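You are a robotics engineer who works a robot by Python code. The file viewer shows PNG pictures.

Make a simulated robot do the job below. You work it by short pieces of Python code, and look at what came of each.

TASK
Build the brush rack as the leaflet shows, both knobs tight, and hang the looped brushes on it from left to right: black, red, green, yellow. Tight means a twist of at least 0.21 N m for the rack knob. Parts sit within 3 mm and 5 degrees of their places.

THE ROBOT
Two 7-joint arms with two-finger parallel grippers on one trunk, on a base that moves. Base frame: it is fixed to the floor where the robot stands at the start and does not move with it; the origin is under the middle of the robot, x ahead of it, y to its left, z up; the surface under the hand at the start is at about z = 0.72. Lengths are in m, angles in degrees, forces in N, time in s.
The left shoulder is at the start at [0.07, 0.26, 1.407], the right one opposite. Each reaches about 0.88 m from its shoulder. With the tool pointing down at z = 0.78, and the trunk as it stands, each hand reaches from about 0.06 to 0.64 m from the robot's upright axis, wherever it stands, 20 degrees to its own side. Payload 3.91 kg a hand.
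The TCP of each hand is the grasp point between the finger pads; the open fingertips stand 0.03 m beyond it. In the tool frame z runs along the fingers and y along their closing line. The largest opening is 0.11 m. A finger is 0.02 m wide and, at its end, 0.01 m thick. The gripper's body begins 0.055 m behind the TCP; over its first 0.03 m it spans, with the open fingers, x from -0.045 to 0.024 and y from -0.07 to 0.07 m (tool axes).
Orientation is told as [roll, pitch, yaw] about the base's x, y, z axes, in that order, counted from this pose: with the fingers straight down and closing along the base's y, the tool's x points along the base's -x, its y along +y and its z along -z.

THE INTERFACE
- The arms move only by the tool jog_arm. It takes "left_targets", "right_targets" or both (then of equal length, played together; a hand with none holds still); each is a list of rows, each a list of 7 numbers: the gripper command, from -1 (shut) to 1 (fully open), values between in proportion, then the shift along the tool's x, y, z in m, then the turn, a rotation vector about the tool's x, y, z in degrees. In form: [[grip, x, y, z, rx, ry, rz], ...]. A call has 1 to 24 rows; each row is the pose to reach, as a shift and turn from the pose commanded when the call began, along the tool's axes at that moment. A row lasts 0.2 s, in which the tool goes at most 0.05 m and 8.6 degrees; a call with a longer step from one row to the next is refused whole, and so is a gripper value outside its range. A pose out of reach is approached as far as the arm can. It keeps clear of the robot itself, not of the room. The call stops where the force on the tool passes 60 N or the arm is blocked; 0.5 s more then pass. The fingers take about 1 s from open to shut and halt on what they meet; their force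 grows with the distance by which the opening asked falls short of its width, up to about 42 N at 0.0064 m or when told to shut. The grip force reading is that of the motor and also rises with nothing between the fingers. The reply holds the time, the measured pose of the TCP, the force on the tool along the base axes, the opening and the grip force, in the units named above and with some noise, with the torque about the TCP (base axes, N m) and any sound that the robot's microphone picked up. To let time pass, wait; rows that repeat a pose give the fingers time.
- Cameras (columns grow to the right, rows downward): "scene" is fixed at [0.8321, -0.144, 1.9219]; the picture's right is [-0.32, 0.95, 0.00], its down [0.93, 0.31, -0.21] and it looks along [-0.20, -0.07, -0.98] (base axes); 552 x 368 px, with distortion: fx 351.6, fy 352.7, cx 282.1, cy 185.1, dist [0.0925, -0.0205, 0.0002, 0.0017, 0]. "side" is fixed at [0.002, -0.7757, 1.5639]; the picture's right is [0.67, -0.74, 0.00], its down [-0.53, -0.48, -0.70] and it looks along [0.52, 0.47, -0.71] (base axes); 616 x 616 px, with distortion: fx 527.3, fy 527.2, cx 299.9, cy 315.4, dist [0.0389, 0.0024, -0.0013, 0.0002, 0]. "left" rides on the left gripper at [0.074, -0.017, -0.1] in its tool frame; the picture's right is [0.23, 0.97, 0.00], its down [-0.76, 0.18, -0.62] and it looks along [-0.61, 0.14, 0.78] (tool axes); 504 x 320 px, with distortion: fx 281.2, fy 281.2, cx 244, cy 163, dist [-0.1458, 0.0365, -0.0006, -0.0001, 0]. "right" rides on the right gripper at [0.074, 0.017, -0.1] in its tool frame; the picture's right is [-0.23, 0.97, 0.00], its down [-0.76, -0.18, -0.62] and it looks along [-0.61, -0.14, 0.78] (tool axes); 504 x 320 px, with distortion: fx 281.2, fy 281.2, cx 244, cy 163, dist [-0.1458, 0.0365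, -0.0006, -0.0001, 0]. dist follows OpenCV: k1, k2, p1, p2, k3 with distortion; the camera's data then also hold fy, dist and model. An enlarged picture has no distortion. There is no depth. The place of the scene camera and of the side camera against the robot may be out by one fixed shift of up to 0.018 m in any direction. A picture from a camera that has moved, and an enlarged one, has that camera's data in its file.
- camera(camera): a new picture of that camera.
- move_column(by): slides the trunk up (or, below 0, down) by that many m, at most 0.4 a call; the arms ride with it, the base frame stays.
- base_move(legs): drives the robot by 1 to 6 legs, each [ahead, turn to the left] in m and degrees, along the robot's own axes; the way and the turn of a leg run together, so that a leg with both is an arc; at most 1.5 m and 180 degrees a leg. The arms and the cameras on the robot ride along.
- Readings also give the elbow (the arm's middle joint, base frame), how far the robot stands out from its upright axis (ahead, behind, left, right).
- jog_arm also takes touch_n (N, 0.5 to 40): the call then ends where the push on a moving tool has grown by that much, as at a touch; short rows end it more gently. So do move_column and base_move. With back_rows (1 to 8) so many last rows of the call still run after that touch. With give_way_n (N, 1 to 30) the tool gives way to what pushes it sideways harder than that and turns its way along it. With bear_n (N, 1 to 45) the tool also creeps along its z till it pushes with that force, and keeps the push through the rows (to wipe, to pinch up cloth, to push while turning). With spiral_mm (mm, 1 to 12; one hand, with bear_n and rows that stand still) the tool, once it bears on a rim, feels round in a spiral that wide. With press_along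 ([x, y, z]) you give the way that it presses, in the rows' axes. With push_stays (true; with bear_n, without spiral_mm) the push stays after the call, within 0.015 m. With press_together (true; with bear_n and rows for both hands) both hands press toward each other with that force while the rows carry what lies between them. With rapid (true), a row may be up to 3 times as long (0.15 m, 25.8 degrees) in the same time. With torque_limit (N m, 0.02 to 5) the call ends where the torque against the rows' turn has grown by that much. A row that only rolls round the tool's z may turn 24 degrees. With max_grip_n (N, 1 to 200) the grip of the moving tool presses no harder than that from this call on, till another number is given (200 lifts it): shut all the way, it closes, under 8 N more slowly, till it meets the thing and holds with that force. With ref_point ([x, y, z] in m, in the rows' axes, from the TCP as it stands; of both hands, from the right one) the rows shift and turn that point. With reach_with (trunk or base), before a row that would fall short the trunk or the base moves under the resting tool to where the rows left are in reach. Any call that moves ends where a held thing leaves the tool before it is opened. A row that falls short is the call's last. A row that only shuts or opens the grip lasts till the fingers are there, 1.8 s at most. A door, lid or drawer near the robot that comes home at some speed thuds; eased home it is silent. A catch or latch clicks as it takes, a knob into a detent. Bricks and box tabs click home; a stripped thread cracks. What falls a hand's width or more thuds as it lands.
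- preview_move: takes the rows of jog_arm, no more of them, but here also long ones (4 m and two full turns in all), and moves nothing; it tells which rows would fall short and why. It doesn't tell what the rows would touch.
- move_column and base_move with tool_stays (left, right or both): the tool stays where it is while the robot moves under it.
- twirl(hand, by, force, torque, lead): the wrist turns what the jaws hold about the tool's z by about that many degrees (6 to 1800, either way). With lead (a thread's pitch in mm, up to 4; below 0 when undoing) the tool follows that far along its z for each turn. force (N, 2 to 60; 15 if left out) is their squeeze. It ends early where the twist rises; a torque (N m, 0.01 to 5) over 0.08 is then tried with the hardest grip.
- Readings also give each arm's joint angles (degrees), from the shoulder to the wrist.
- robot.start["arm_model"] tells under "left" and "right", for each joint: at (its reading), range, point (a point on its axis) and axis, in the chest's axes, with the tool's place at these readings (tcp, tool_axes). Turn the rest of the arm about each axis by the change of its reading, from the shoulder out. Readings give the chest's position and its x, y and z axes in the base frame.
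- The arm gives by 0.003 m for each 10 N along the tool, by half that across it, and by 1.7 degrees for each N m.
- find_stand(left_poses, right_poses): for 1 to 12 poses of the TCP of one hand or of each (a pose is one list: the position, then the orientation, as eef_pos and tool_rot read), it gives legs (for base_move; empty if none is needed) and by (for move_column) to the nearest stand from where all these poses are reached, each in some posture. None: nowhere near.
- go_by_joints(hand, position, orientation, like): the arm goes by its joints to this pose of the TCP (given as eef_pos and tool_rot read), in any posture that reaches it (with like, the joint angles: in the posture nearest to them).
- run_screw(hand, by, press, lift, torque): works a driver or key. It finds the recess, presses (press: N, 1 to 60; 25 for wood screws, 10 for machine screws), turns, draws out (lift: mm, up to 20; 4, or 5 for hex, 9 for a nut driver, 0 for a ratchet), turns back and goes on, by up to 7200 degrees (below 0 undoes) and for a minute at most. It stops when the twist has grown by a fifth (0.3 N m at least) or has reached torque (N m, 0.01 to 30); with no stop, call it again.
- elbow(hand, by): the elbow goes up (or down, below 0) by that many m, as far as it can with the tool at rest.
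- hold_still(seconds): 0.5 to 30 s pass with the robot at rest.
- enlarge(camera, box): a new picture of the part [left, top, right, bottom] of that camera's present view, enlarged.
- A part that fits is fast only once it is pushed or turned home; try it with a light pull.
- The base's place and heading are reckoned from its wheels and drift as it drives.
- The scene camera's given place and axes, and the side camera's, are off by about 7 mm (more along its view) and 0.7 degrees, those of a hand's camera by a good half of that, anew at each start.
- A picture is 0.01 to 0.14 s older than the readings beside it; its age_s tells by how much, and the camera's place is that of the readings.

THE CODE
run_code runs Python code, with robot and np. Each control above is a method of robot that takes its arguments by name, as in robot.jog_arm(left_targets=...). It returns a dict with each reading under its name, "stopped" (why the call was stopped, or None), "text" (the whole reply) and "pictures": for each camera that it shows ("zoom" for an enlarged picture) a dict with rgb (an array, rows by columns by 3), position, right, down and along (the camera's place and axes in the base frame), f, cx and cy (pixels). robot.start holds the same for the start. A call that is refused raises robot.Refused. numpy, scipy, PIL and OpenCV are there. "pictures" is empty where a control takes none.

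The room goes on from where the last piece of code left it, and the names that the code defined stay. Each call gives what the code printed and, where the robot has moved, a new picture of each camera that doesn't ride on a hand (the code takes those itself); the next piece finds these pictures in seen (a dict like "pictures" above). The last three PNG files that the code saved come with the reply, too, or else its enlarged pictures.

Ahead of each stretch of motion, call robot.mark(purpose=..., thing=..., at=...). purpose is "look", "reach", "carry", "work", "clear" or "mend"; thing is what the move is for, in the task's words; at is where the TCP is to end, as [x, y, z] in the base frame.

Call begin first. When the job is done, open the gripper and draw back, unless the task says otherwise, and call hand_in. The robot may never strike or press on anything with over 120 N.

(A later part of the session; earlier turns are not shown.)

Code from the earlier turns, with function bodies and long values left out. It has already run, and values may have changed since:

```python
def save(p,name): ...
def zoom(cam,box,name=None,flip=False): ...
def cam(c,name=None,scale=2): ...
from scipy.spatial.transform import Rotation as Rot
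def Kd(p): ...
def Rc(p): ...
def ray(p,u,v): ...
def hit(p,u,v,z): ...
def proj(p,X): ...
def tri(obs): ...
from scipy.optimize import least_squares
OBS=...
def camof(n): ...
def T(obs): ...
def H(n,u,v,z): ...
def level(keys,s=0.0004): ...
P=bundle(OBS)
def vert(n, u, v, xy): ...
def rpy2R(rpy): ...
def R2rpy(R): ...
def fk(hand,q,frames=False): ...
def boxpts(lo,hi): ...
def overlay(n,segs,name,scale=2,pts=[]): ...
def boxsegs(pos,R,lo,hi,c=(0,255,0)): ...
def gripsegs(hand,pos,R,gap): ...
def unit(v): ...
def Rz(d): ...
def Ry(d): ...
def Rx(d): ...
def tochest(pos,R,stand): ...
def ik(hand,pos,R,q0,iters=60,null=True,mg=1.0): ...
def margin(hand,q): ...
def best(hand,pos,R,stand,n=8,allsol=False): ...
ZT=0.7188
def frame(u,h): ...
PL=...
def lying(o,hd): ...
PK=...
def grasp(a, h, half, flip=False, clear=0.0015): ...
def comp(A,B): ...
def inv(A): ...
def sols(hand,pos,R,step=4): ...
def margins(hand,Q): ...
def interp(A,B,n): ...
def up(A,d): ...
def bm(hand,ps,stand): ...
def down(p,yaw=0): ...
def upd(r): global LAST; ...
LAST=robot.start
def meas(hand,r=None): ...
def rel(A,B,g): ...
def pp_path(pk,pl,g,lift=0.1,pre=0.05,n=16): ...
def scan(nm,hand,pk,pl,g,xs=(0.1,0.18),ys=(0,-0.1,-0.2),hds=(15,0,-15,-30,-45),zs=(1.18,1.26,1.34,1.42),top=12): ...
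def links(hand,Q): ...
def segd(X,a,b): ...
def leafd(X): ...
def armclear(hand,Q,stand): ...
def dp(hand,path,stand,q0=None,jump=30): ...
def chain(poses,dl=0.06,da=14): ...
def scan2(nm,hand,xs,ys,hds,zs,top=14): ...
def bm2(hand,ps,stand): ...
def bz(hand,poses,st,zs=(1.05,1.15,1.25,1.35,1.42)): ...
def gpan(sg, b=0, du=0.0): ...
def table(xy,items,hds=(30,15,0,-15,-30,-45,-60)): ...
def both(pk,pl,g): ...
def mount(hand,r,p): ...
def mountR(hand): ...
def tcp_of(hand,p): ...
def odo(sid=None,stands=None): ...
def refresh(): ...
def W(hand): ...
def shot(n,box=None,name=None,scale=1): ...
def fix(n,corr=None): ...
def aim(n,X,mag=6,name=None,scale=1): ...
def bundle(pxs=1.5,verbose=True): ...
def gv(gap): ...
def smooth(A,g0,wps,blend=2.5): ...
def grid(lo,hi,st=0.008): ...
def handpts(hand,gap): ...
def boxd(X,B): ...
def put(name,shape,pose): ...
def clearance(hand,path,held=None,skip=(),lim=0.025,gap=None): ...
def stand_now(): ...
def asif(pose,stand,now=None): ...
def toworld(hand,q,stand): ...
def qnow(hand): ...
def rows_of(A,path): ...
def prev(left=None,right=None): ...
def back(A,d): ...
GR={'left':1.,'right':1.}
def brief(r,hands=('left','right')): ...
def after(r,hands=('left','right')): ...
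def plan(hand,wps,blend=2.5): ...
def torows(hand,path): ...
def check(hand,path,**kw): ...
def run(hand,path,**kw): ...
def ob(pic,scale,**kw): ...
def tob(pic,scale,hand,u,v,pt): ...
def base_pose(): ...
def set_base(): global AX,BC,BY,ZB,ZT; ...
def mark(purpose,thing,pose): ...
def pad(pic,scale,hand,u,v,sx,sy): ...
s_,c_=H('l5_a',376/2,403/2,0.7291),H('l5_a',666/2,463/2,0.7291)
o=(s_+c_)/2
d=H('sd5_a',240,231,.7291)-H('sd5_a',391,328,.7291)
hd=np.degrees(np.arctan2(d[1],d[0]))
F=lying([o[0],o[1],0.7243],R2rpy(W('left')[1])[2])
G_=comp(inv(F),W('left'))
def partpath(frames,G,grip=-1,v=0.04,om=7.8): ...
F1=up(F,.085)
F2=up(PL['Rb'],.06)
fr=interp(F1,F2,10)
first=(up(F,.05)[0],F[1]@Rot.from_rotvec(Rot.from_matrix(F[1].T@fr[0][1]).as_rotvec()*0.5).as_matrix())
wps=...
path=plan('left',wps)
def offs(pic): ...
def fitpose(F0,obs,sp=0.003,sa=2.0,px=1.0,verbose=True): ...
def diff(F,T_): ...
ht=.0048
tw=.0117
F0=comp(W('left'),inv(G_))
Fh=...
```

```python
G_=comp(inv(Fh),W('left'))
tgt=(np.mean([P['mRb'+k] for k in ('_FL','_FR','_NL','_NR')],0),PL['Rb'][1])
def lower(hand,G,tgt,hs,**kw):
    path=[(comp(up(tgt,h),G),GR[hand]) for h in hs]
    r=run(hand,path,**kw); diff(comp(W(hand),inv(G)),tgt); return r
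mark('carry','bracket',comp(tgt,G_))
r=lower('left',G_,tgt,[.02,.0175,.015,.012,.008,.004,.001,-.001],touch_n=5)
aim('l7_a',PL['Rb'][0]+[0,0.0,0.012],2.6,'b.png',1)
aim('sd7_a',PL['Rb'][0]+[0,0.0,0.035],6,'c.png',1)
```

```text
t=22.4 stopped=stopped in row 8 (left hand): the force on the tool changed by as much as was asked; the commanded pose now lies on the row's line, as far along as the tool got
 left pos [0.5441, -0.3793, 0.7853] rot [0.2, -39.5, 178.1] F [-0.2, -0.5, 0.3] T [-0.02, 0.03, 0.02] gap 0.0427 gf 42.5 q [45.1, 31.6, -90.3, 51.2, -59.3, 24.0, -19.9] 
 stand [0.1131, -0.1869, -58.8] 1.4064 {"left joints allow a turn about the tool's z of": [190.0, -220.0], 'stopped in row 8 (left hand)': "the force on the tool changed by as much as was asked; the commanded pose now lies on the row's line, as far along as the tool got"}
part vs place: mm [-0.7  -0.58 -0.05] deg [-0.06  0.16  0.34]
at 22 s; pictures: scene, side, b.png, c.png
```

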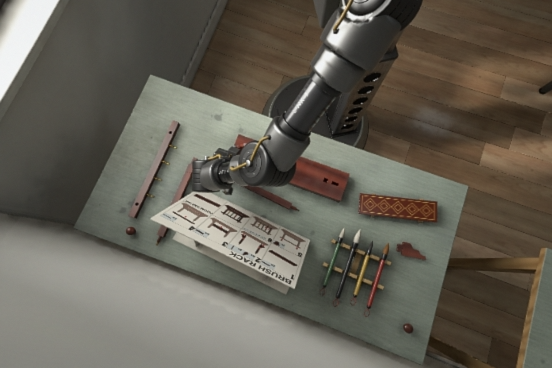

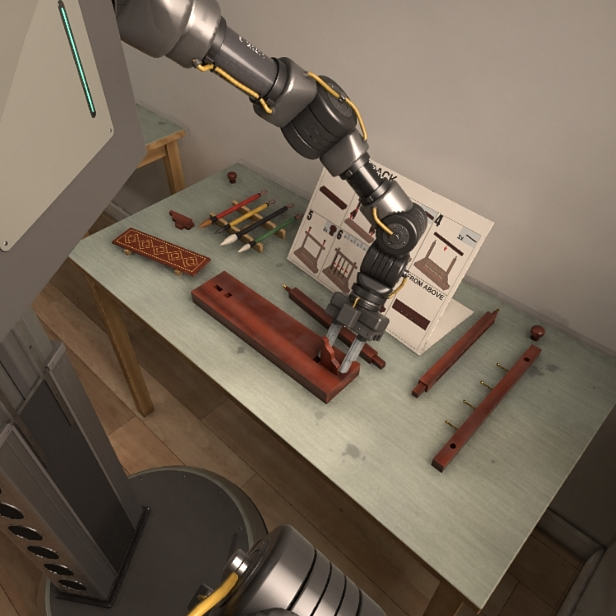

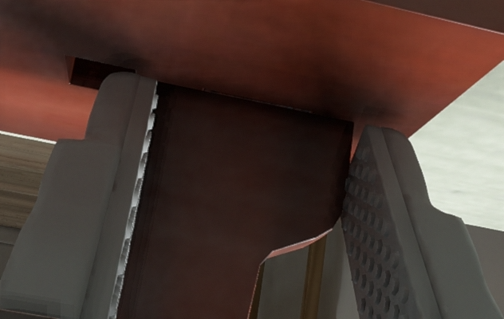

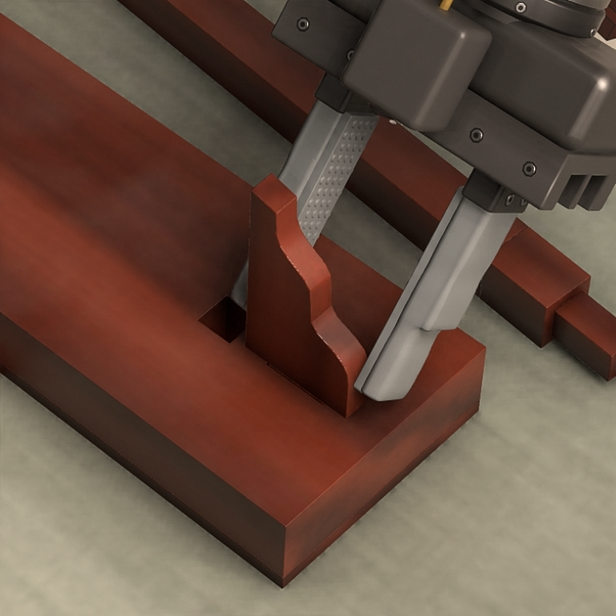

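```python
def press(hand,n,rows=3,dirw=(0,0,-1),**kw):
    d=[float(v) for v in W(hand)[1].T@np.array(dirw,float)]
    r=robot.jog_arm(**{hand+'_targets':[[GR[hand],0,0,0,0,0,0]]*rows},bear_n=n,press_along=d,**kw); return after(r,(hand,))
mark('work','bracket',W('left'))
r=press('left',15); print(r['text']); diff(comp(W('left'),inv(G_)),tgt)
aim('l8_a',PL['Rb'][0]+[0,0.0,0.012],2.6,'b.png',1)
aim('sd8_a',PL['Rb'][0]+[0,0.0,0.035],6,'c.png',1)
```

```text
t=23.1 stopped=None
 left pos [0.5458, -0.38, 0.7849] rot [0.3, -40.0, 178.1] F [0.2, 1.3, 14.8] T [0.02, 0.32, -0.09] gap 0.0427 gf 42.1 q [45.3, 30.9, -91.0, 49.4, -59.5, 25.6, -20.7] 
 stand [0.1131, -0.1869, -58.8] 1.4073 {'left_mean force': [0.62, 1.18, 9.18], 'right_mean force': [0.12, -0.01, -0.06], "left joints allow a turn about the tool's z of": [190.0, -220.0]}
clock: 23.1
left_eef_pos: [0.542, -0.378, 0.7867]
left_tool_rot: [0.2, -40.2, 178.0]
left_contact_force: [0.2, 1.3, 14.8]
left_mean force: [0.62, 1.18, 9.18]
left_wrist_torque: [0.02, 0.32, -0.09]
left_finger_gap: 0.0427
left_grasp_force: 42.1
left_joint angles: [45.3, 30.9, -91.0, 49.4, -59.5, 25.6, -20.7]
left_elbow: [0.6414, -0.2318, 1.1693]
right_eef_pos: [0.0869, -0.7057, 0.9592]
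right_tool_rot: [0.0, -12.2, -58.9]
right_contact_force: [-0.4, -0.6, 0.6]
right_mean force: [0.12, -0.01, -0.06]
right_wrist_torque: [0.04, -0.02, 0.03]
right_finger_gap: 0.1101
right_grasp_force: 0.0
right_joint angles: [69.8, 45.9, -104.0, 115.1, -63.5, -35.6, 153.5]
right_elbow: [-0.1517, -0.7393, 1.301]
left joints allow a turn about the tool's z of: [190.0, -220.0]
trunk travel left (down, up): [-0.917, 0.023]
robot x, y, heading: [0.1131, -0.1869, -58.8]
stands out: [0.527, 0.284, 0.491, 0.584]
chest position: [0.1123, -0.1876, 1.4073]
chest axes: [[0.5174, -0.8558, 0.0009], [0.8558, 0.5174, 0.0007], [-0.0011, 0.0004, 1.0]]
part vs place: mm [-0.01  0.81 -0.21] deg [-0.56  0.13  0.35]
at 23 s; pictures: scene, side, b.png, c.png
```

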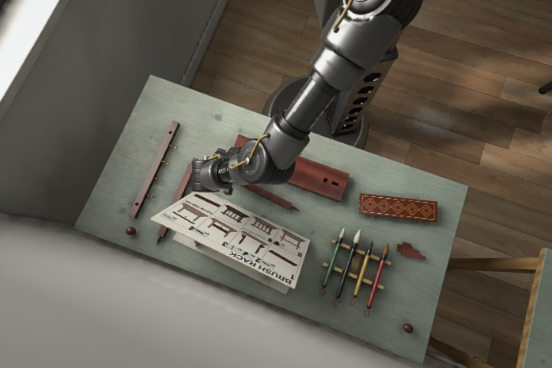

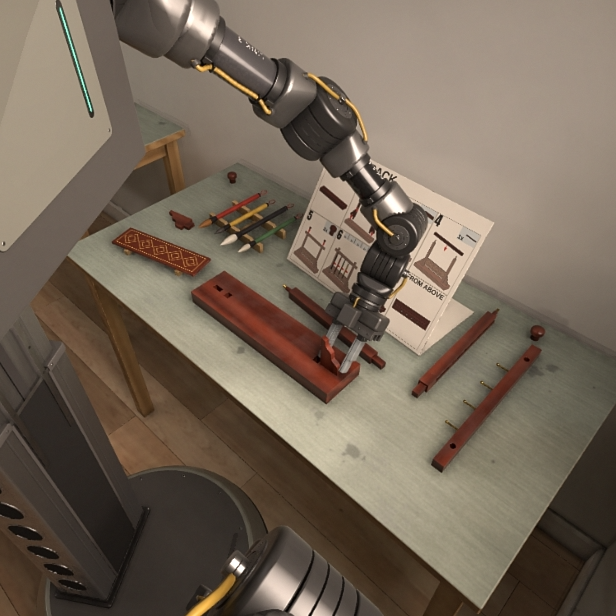

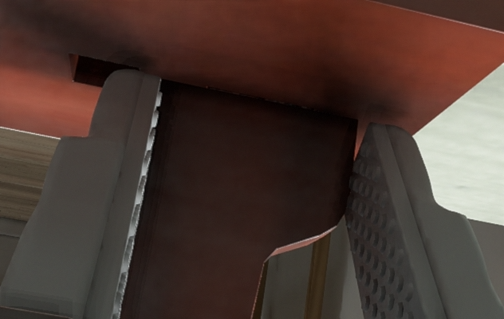

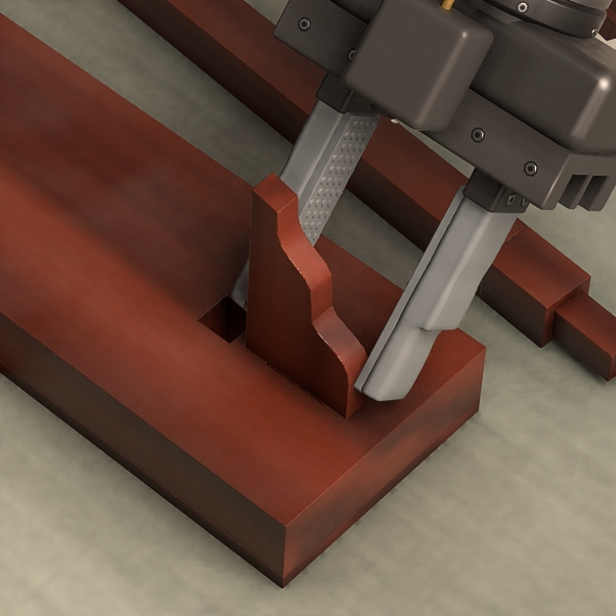

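```python
put('bA','br',PL['Rb'])
PK['p1']=lying(np.r_[((P['p1_sh_N']+P['p1_sh_F'])/2)[:2],ZT+.0108],82.5); put('p1','post',PK['p1']); print(PK['p1'][0],ZT)
g1=grasp(48,.096,.011,clear=.003); A,B=both('p1','Rp',g1); pre=back(A,.07); c=W('left')
rel1=(up(c,.003),gv(.056))
o1=back(up(c,.003),.06); mids=interp(o1,pre,2); m=(np.r_[mids[0][0][:2],0.86],mids[0][1])
path=smooth(up(c,.003),gv(.056),[(o1,gv(.058),.025),(m,gv(.052),.035,7.9),(up(pre,.003),gv(.046),.03,7.9)])
path=[rel1,rel1]+path
ok=check('left',path)
print(dp('left',[p for p,_ in path],stand_now(),q0=qnow('left'),jump=40)[0])
mid2=[comp(p,g1) for p in interp(up(PK['p1'],.1),up(PL['Rp'],.12),3)]
print(prev(left=[comp(inv(odo()),p) for p in [o1,m,pre,A,up(A,.1)]+mid2+[B]]))
```

```text
[ 0.6168 -0.4188  0.73  ] 0.7192348361078789
23 rows, max step 0.022 m 7.6 deg (rv 7.6)
 preview: every row is in reach
 clearance: finger-base 5.1mm@0; finger-bA 5.4mm@0;
35.2
every row is in reach
at 23 s; pictures: scene, side
```

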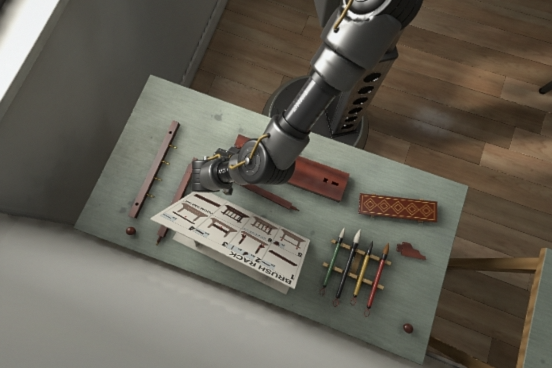

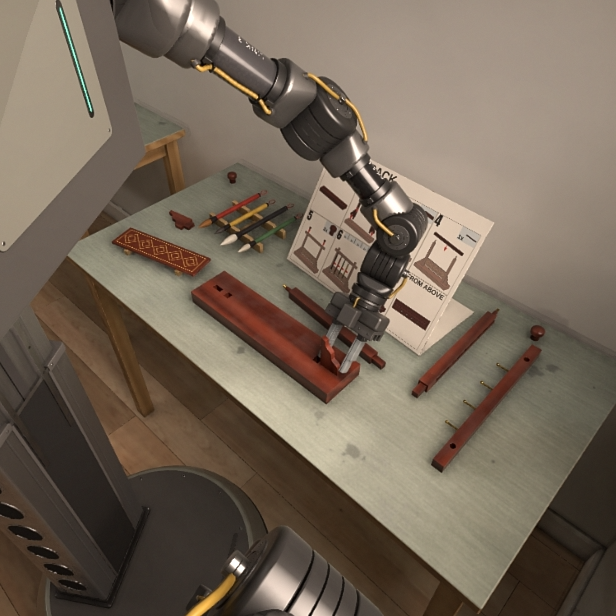

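```python
def release(hand,thing,gap,wps,ease=0.003,blend=2):
    c=up(W(hand),ease); path=([(c,GR[hand])] if ease else [])+[(c,gv(gap))]+smooth(c,gv(gap),wps,blend)
    mark('clear',thing,path[-1][0]); return run(hand,path)
release('left','bracket',.056,[(back(up(c,.003),.055),gv(.056),.025)])
c=W('left'); mids=interp(c,pre,2); m=(np.r_[mids[0][0][:2],0.86],mids[0][1])
path=plan('left',[(m,gv(.052),.035,7.9),(pre,gv(.046),.03,7.9)])
assert check('left',path)
mark('reach','post',pre); run('left',path); print(pre[0],R2rpy(pre[1]))
shot('l9',name='a.png',scale=2)
aim('l9_a',PK['p1'][0]+[0.005,0.035,0.01],2,'b.png',2)
aim('sd9_a',PL['Rb'][0]+[0.03,0.0,0.02],6,'c.png',1)
```

```text
t=24.9 stopped=None
 left pos [0.5803, -0.3819, 0.8258] rot [-0.1, -39.5, 177.9] F [-0.6, 0.4, 0.2] T [0.0, -0.01, -0.01] gap 0.0568 gf 0.0 q [49.5, 35.6, -90.2, 54.4, -64.1, 25.6, -20.5] 
 stand [0.1131, -0.1869, -58.8] 1.4066 {"left joints allow a turn about the tool's z of": [190.0, -210.0]}
18 rows, max step 0.012 m 7.9 deg (rv 7.9)
 preview: every row is in reach
 clearance: clear
t=28.8 stopped=None
 left pos [0.6384, -0.2498, 0.7965] rot [-0.0, 48.1, 82.7] F [0.0, 0.5, 0.2] T [-0.02, 0.01, -0.04] gap 0.0459 gf 0.0 q [16.6, 61.2, -97.0, 81.0, 28.9, 8.8, -125.1] 
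 stand [0.1131, -0.1869, -58.8] 1.4066 {"left joints allow a turn about the tool's z of": [60.0, -360.0]}
[ 0.6389 -0.2505  0.7964] [ 0.  48.  82.5]
at 29 s; pictures: scene, side, a.png, b.png, c.png
```

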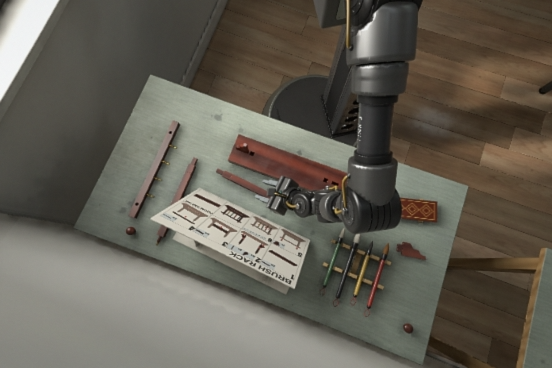

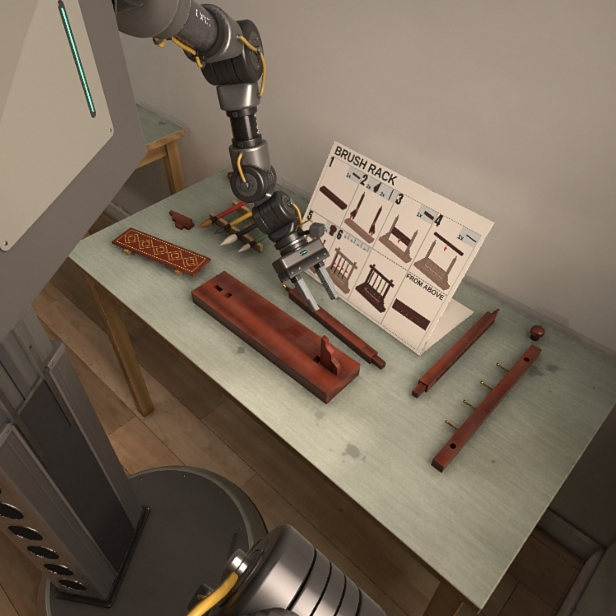

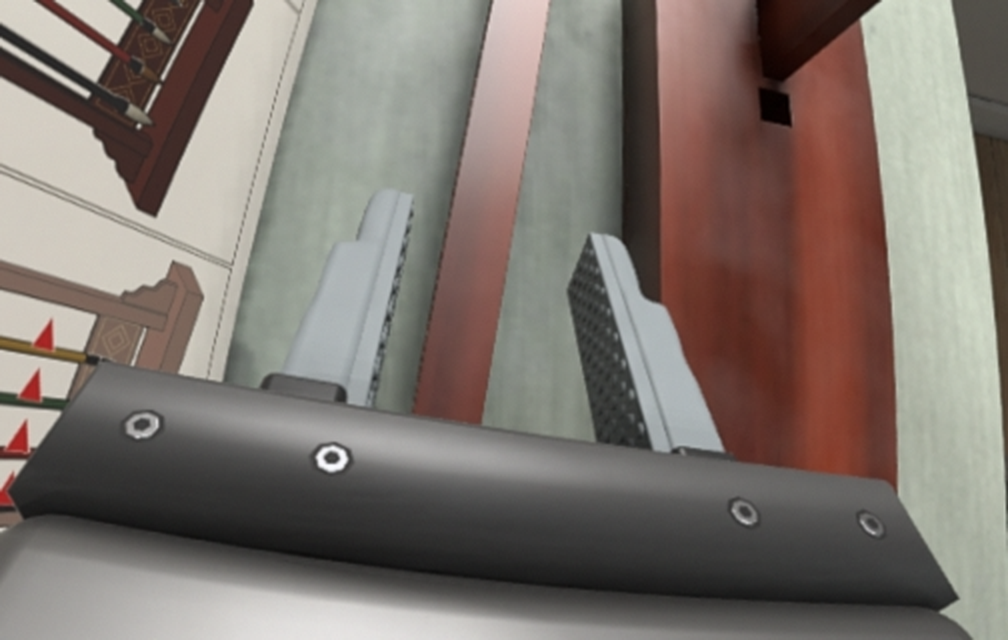

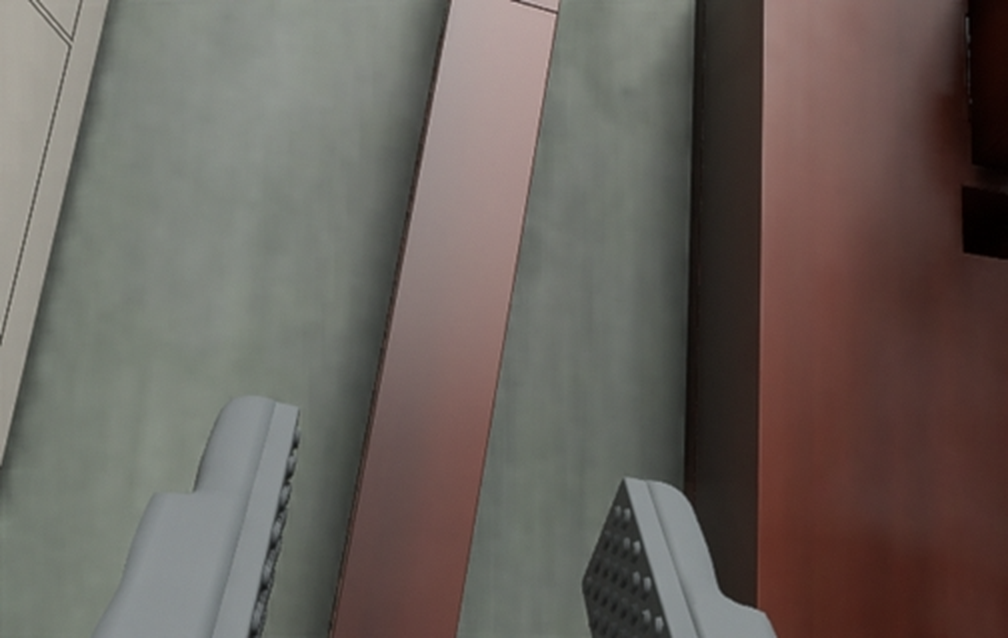

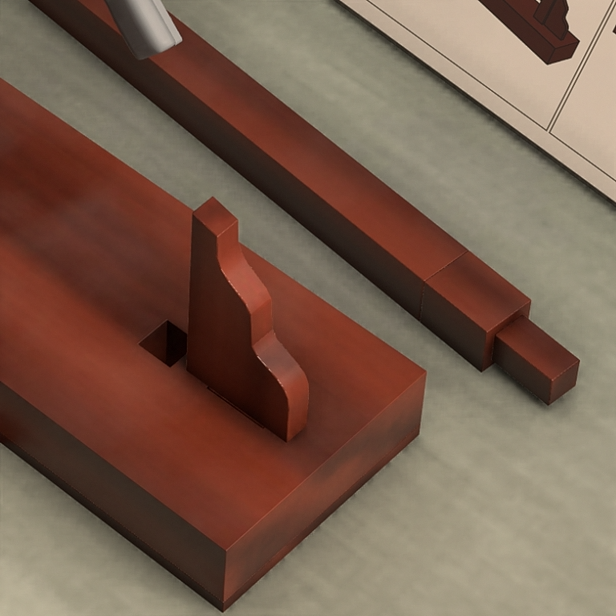

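```python
zt=ZT+.0215
e=[H('l9_a',u/2,v/2,zt) for u,v in [(451,0),(337,637),(561,0),(457,637),(557,13)]]; print(np.round(e,4))
a_=(e[0]+e[2])/2;b_=(e[1]+e[3])/2; d=unit(e[1]-e[0])+unit(e[3]-e[2]); hd=np.degrees(np.arctan2(d[1],d[0])); d=unit(d)
o=b_+d*((PK['p1'][0]-b_)@d); print(o,hd,'width',np.linalg.norm(np.cross(e[3]-e[1],d)),'groove start h',(e[4]-o)@d)
PK['p1']=lying([o[0],o[1],ZT+.0108],hd); put('p1','post',PK['p1'])
A,B=both('p1','Rp',g1)
path=plan('left',[(back(A,.012),gv(.038),0.025),(A,gv(.036),0.008)],blend=2)
assert check('left',path)
mark('reach','post',A); run('left',path); print(A[0])
c=W('left'); dy=(c[1].T@(A[0]-c[0]))[1]; print(dy)
assert abs(dy)<.004 and np.linalg.norm(LAST['left_contact_force'])<2.5
r=robot.jog_arm(left_targets=[[-1,0,dy*0.6 if abs(dy)>.001 else 0,0,0,0,0]]*2); GR['left']=-1; after(r,('left',))
shot('l10',name='a.png',scale=2)
aim('sd10_a',PK['p1'][0]+[0.005,0.05,0.01],6,'c.png',1)
```

```text
[[ 0.6315 -0.3863  0.7407]
 [ 0.6485 -0.2566  0.7407]
 [ 0.6089 -0.3903  0.7407]
 [ 0.6269 -0.2578  0.7407]
 [ 0.6097 -0.3872  0.7407]]
[ 0.6161 -0.4187  0.7407] 82.38873964550454 width 0.021228226787174776 groove start h 0.030295887026632277
6 rows, max step 0.023 m 0.1 deg (rv 0.1)
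 preview: every row is in reach
 clearance: finger-p1 7.0mm@4; finger-table 2.8mm@5; finger-base 23.7mm@5; body-base 17.2mm@5; body-p1 14.5mm@5;
t=30.7 stopped=None
 left pos [0.632, -0.3012, 0.7496] rot [0.1, 48.3, 82.3] F [0.4, 0.5, 0.9] T [-0.02, 0.02, -0.01] gap 0.0365 gf 0.0 q [19.4, 50.6, -97.6, 67.7, 27.0, 11.0, -121.9] 
 stand [0.1131, -0.1869, -58.8] 1.4083 {"left joints allow a turn about the tool's z of": [70.0, -360.0]}
[ 0.6317 -0.302   0.7495]
0.00020269365397023847
t=31.5 stopped=None
 left pos [0.6322, -0.301, 0.7496] rot [0.1, 48.3, 82.3] F [0.0, -0.1, 1.3] T [0.03, -0.02, 0.02] gap 0.0215 gf 42.1 q [19.4, 50.7, -97.6, 67.7, 27.0, 11.0, -121.9] 
 stand [0.1131, -0.1869, -58.8] 1.4083 {'left_mean force': [-0.07, 0.52, 0.08], 'right_mean force': [-0.21, 0.01, -0.09], "left joints allow a turn about the tool's z of": [70.0, -360.0]}
at 32 s; pictures: scene, side, a.png, c.png
```

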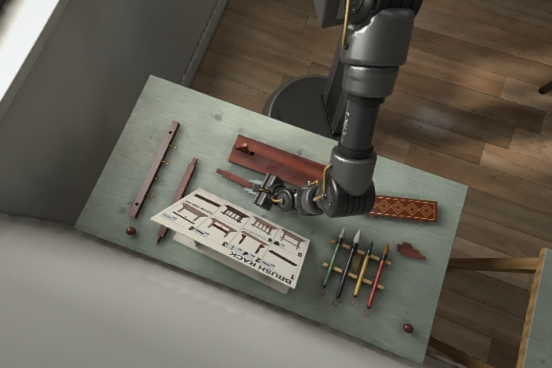

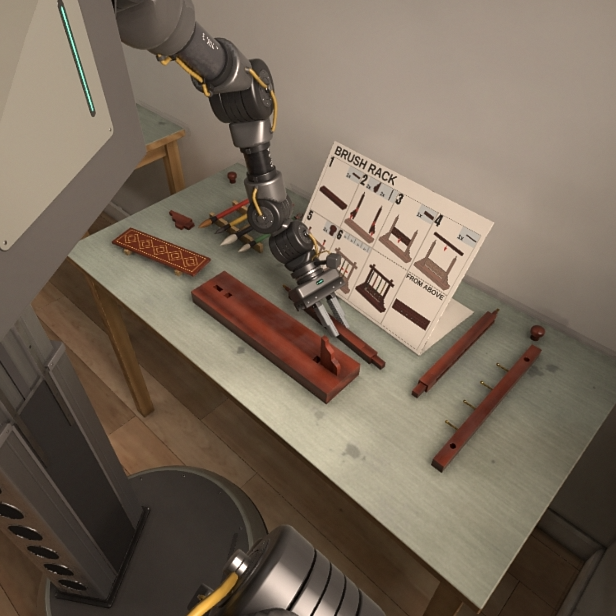

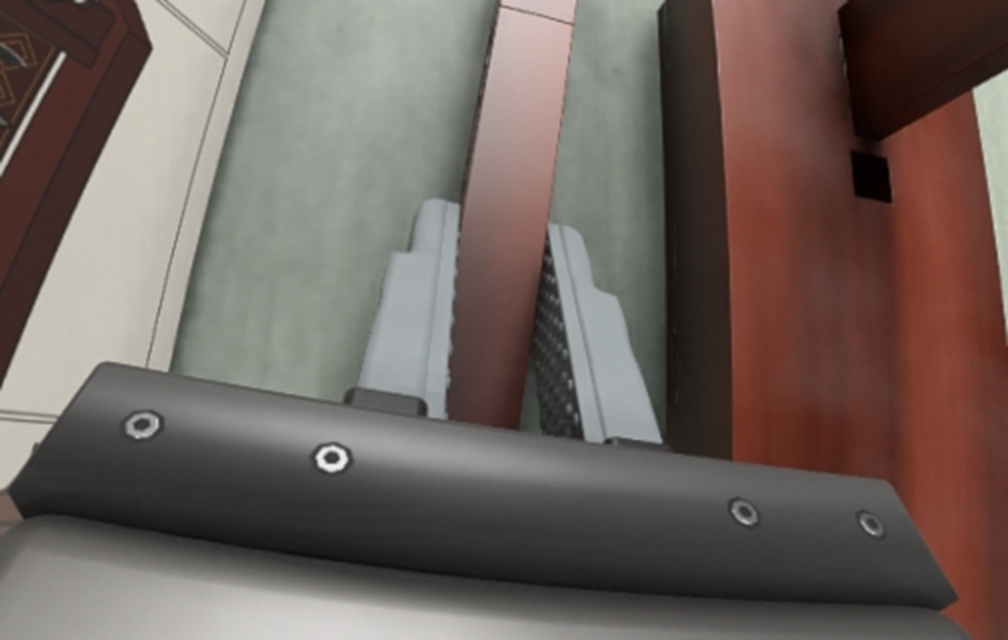

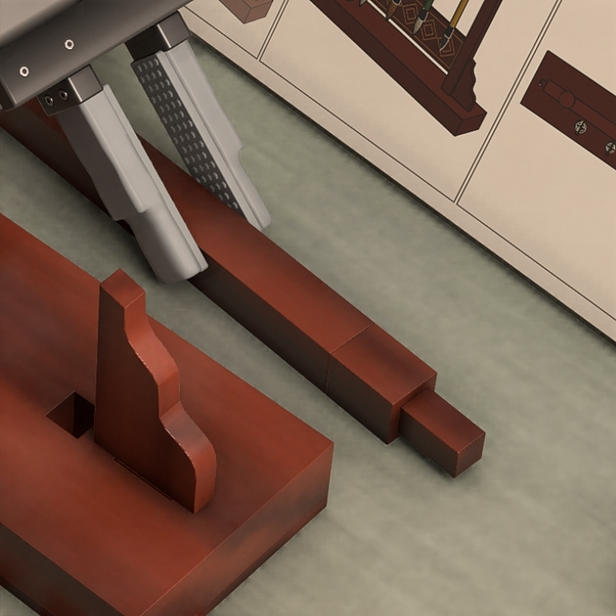

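```python
def shift(F,d): return F[0]+F[1]@np.array(d,float),F[1]
def ownclear(hand,path,G,a,b,stand=None):
    """least distance between a held rod (a..b in the part's frame) and the arm, over all postures near the likely one"""
    stand=stand or stand_now(); v,QQ=dp(hand,[comp(inv(odo()),p) for p,_ in path],stand,q0=qnow(hand),jump=40); out=[]
    for (A,_),q in zip(path,QQ):
        F=comp(comp(inv(odo()),A),inv(G)); Q=sols(hand,*tochest(*comp(inv(odo()),A),stand)); Q=Q[np.abs(Q-q).max(1)<35]
        S_,E,P5,Wr,_,_=links(hand,Q); X=np.stack([E+(P5-E)*k for k in (0,.25,.5,.75,1)]+[(P5+Wr)/2,Wr],1)@Rz(stand[2]).T+[stand[0],stand[1],stand[3]]
        out.append(segd(X,F[0]+F[1]@np.array(a),F[0]+F[1]@np.array(b)).min())
    return v,np.round(np.array(out)-0.065,3),np.round(QQ[-1])
c=W('left'); F=PK['p1']; dy=c[1][:,1]@(c[0]-F[0]); F=(F[0]+c[1][:,1]*dy,F[1]); G_=comp(inv(F),c); print(G_[0])
T1=comp(shift(PL['Rp'],[-.04,0,.07]),G_); T2=comp(shift(PL['Rp'],[-.005,0,.036]),G_)
L0=up(c,.045); fr=interp(up(c,.1),T1,10)
wps=[(L0,-1,.022)]+[(f,-1,.04,7.9) for f in fr[1:]]+[(T2,-1,.016)]
path=plan('left',wps)
ok=check('left',path,held=('post',G_),skip=('p1',),gap=.0215)
print(ownclear('left',path,G_,[0,0,.1],[0,0,.293]))
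```

```text
[-0.0005  0.0196  0.1188]
23 rows, max step 0.024 m 8.0 deg (rv 8.0)
 preview: every row is in reach
 clearance: finger-table 7.2mm@0; body-base 21.3mm@0; held-table 4.1mm@0; held-base 9.0mm@22; held-bA 6.1mm@22;
(32.5, array([0.081, 0.081, 0.081, 0.081, 0.081, 0.081, 0.081, 0.081, 0.081, 0.081, 0.081, 0.081, 0.081, 0.081, 0.081, 0.081, 0.081, 0.081, 0.081, 0.081, 0.081,
       0.081, 0.081]), array([  63.,   50., -109.,   91.,  -46.,   24.,    4.]))
at 32 s; pictures: scene, side
```

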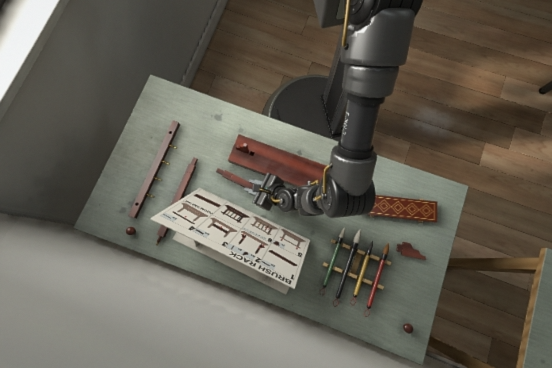

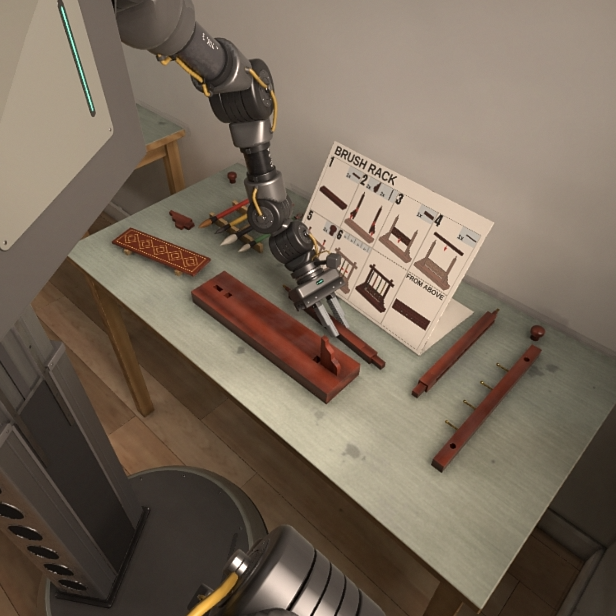

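```python
T2=comp(shift(PL['Rp'],[-.008,0,.036]),G_)
path=plan('left',wps[:-1]+[(T2,-1,.016)])
print(clearance('left',path[2:-3],held=('post',G_),skip=('p1',),gap=.0215,lim=.04))
assert check('left',path,held=('post',G_),skip=('p1',),gap=.0215)
mark('carry','post',T2); run('left',path); print(T2[0],R2rpy(T2[1]))
shot('l11',name='a.png',scale=2)
aim('sd11_b',PL['Rp'][0]+[0,0.0,0.27],6,'b.png',1)
aim('sd11_a',PL['Rp'][0]+[0,0.0,0.045],6,'c.png',2)
```

```text
finger-base 35.2mm@0; held-table 37.0mm@0; held-base 23.1mm@12; held-bA 27.9mm@13;
23 rows, max step 0.024 m 7.9 deg (rv 7.9)
 preview: every row is in reach
 clearance: finger-table 7.2mm@0; body-base 21.3mm@0; held-table 4.1mm@0; held-base 9.0mm@22; held-bA 9.1mm@22;
t=36.4 stopped=None
 left pos [0.5408, -0.3409, 0.9079] rot [-0.2, -41.6, 178.5] F [-0.3, 0.8, -1.2] T [-0.02, 0.01, -0.03] gap 0.0215 gf 41.9 q [50.7, 51.2, -87.6, 89.4, -60.7, 18.6, -1.4] 
 stand [0.1131, -0.1869, -58.8] 1.406 {"left joints allow a turn about the tool's z of": [180.0, -180.0]}
[ 0.5427 -0.338   0.908 ] [  0.2879 -41.6648 178.011 ]
at 36 s; pictures: scene, side, a.png, b.png, c.png
```

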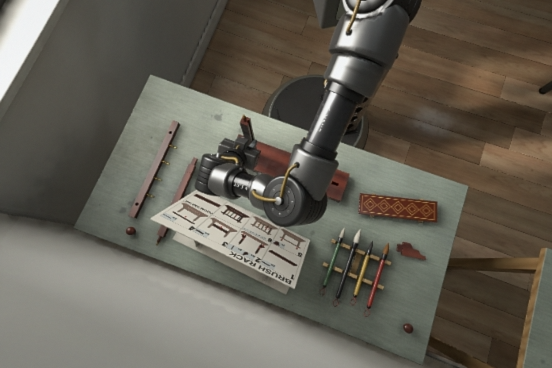

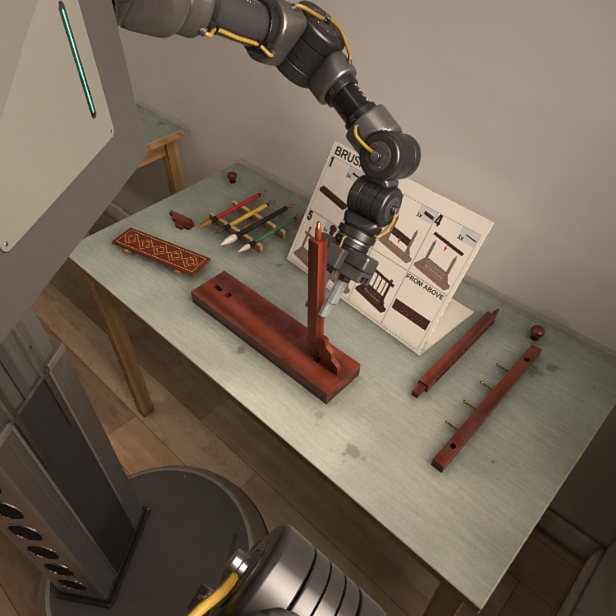

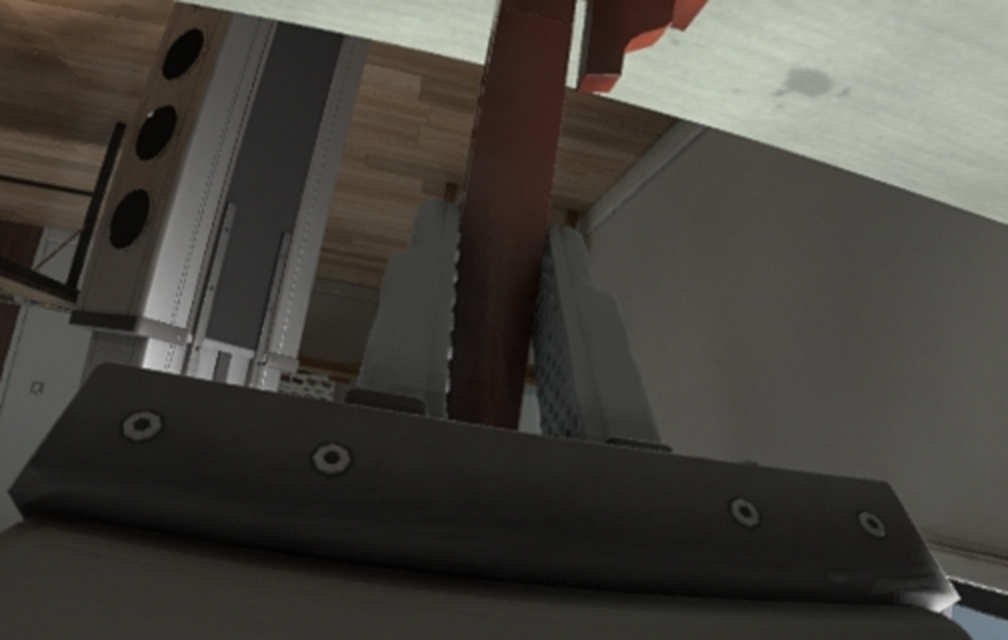

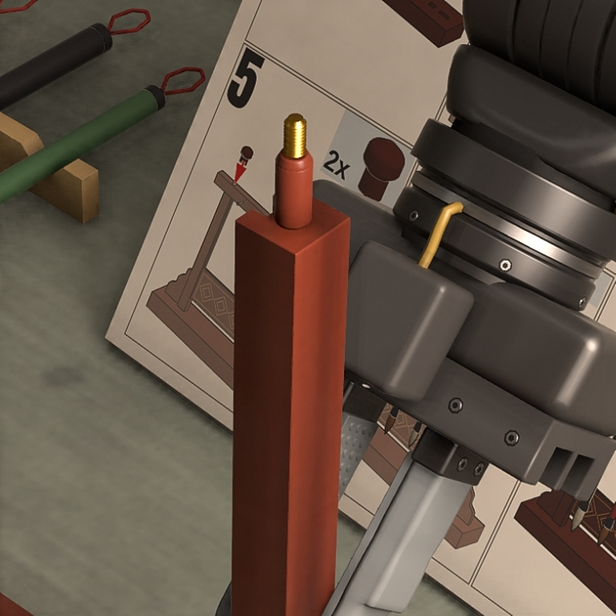

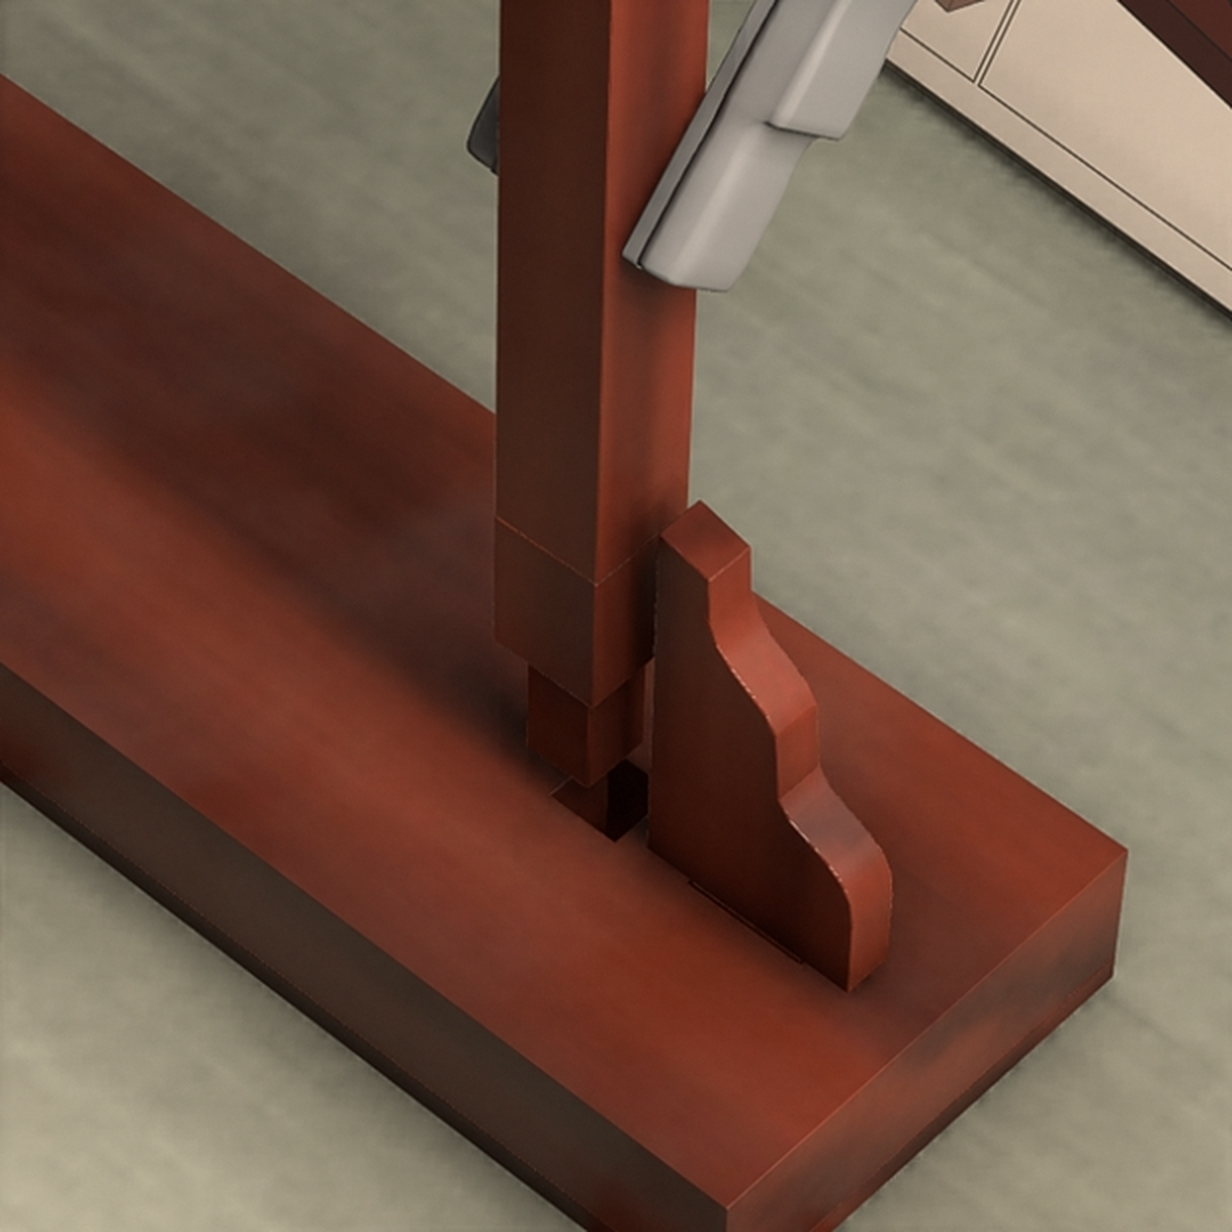

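```python
refresh(); print(W('left')[0])
aim('sc11_a',PL['Rp'][0]+[0,0.0,0.15],6,'a.png',2)
shot('l11_a',[225,0,365,89],'b.png',2)
```

```text
[ 0.5408 -0.3409  0.9079]
at 36 s; pictures: a.png, b.png
```

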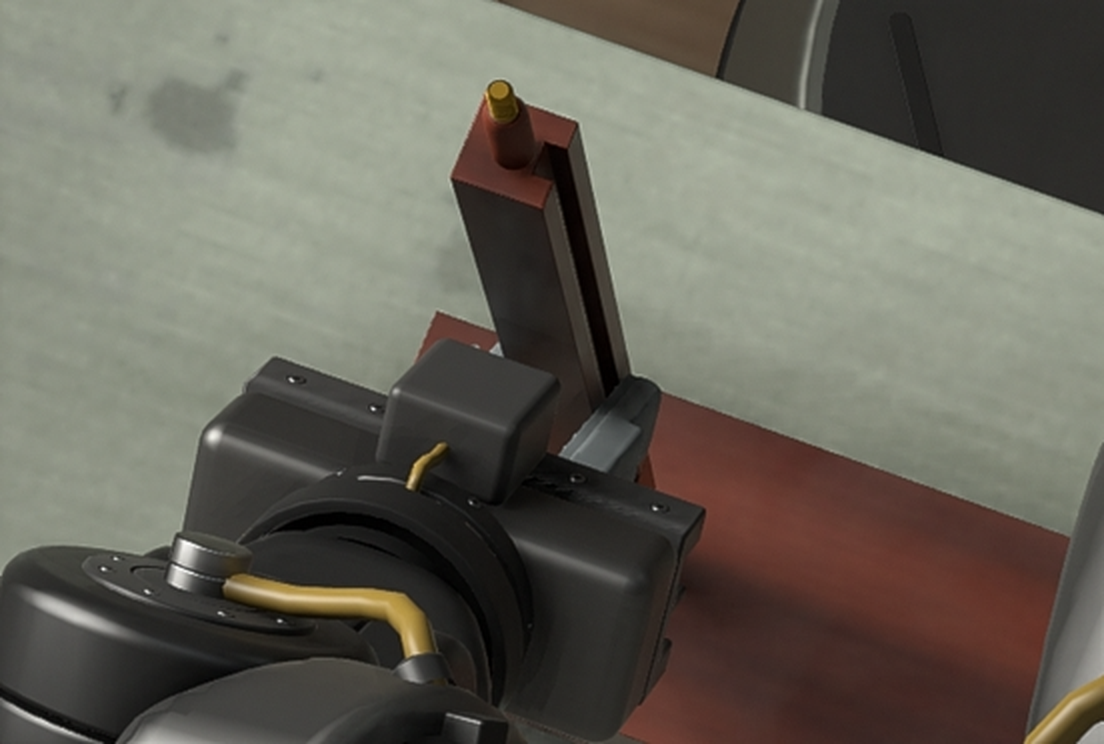

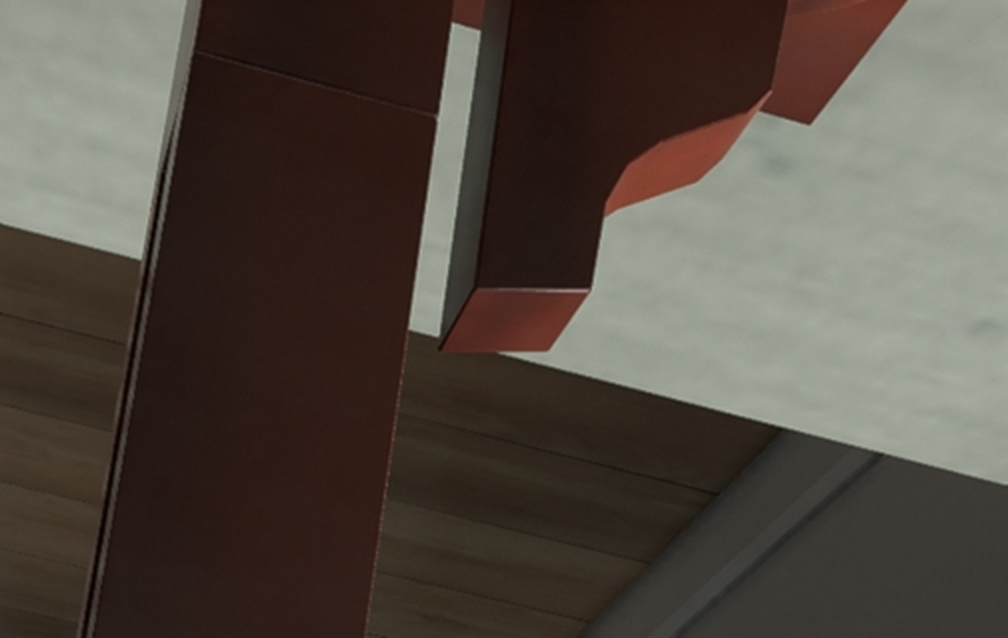

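```python
ob('sd11_a',2,mRp_NL=(551,797),mRp_NR=(614,841),BRF=(1128,850),BRN=(727,1207),rb_SN=(661,536),rb_SF=(700,500),rb_CN=(709,580),rb_CF=(750,546))
ob('l11_a',2,BRN=(810,125),rb_SN=(440,350),rb_SF=(477,288),rb_CN=(549,351),rb_CF=(590,290))
ob('sc11_a',2,BRN=(437,311))
bundle(verbose=False); set_base(); print({k:PL['Rb'][1].T@(P[k]-PL['Rb'][0]) for k in P if k[:3]=='rb_'})
def mort(s): return np.mean([P[s+k] for k in ('_FL','_FR','_NL','_NR')],0)
tgt=(mort('mRp'),PL['Rp'][1])
F0=comp(W('left'),inv(G_)); diff(F0,tgt)
for w in (.0105,.0108,.011):
    k=.0068
    Fh=fitpose(F0,[('sd11_a',2,496,517,(-w,-w,.03)),('sd11_a',2,596,584,(w,-w,.03)),('sd11_a',2,495,638,(-w,-w,0)),('sd11_a',2,592,708,(w,-w,0)),('sd11_a',2,527,747,(-k,-k,-.027)),('sd11_a',2,587,787,(k,-k,-.027)),('sd11_a',2,642,745,(k,k,-.027)),
    ('sd11_b',1,236,218,(-w,-w,.26)),('sd11_b',1,296,253,(w,-w,.26)),('sd11_b',1,350,217,(w,w,.26)),('sc11_a',2,451,177,(w,w,.26)),('sc11_a',2,544,208,(-w,w,.26)),('sc11_a',2,578,122,(-w,-w,.26)),
    ('l11_a',2,196,51,(-w,w,.03)),('l11_a',2,437,117,(w,w,.03))])
    diff(Fh,tgt); print('tenon end',np.round(tgt[1].T@(shift(Fh,[0,0,-.027])[0]-tgt[0])*1000,2))
```

```text
centre [ 0.5273 -0.2109  0.7533] [ 0.5273 -0.211   0.7532] yaw -1.86855530733626 spacing 0.26951013658236705 0.337565825639061
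mLp [14.6 14.6 14.6 14.5] mRp [14.5 14.4 14.6 14.4] mLb [24.6 24.5 10.8 10.7] mRb [24.6 24.9 10.9 10.4] {'rb_SN': array([-0.0219, -0.0047,  0.0777]), 'rb_SF': array([-0.0221,  0.0051,  0.0779]), 'rb_CN': array([-0.0116, -0.0045,  0.0751]), 'rb_CF': array([-0.0117,  0.0051,  0.0751])}
part vs place: mm [-5.43 -1.7  35.93] deg [0.04 0.36 0.17]
offsets {'l11_a': [-0.1, 0.1], 'sd11_b': [0.0, 0.0], 'sd11_a': [0.1, 0.0], 'sc11_a': [-0.5, 0.0]} moved [ 0.67 -0.17  0.5 ] [-0.45  0.15 -0.04] res [[1.1, -0.9], [-0.1, -0.5], [0.9, 0.6], [0.2, -0.7], [0.2, -0.7], [0.5, 1.0], [0.6, -1.0], [1.0, 2.8], [-0.5, 1.3], [-1.6, 1.6], [1.0, 2.9], [-0.9, 3.1], [-0.4, 3.7], [0.2, 1.4], [-2.7, 1.2]]
part vs place: mm [-5.28 -1.03 36.43] deg [-0.1  -0.09  0.13]
tenon end [-5.24 -1.07  9.43]
offsets {'l11_a': [-0.1, 0.1], 'sd11_b': [0.0, 0.0], 'sd11_a': [0.1, 0.0], 'sc11_a': [-0.5, 0.0]} moved [ 0.67 -0.26  0.72] [-0.46  0.15 -0.04] res [[-0.0, -1.2], [0.2, 0.2], [-0.2, 0.3], [0.5, 0.0], [0.4, -1.0], [0.7, 0.7], [0.8, -1.4], [-0.6, 2.3], [-0.3, 1.7], [0.0, 1.0], [-0.1, 3.0], [-0.6, 3.7], [0.3, 3.1], [-0.9, 0.9], [-0.2, 1.7]]
part vs place: mm [-5.2  -1.02 36.66] deg [-0.1  -0.1   0.13]
tenon end [-5.15 -1.07  9.66]
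offsets {'l11_a': [-0.1, 0.1], 'sd11_b': [0.0, 0.0], 'sd11_a': [0.1, 0.0], 'sc11_a': [-0.5, 0.0]} moved [ 0.66 -0.27  0.88] [-0.46  0.13  0.1 ] res [[-0.9, -1.3], [0.3, 0.6], [-1.0, 0.1], [0.7, 0.4], [0.4, -1.2], [0.8, 0.4], [0.9, -1.7], [-1.7, 2.1], [-0.2, 2.1], [1.0, 0.6], [-0.7, 3.0], [-0.3, 3.9], [0.9, 2.4], [-2.1, 0.6], [1.1, 1.9]]
part vs place: mm [-5.18 -1.03 36.81] deg [-0.08 -0.1   0.27]
tenon end [-5.14 -1.07  9.81]
at 36 s; pictures: none, as the robot has not moved
```

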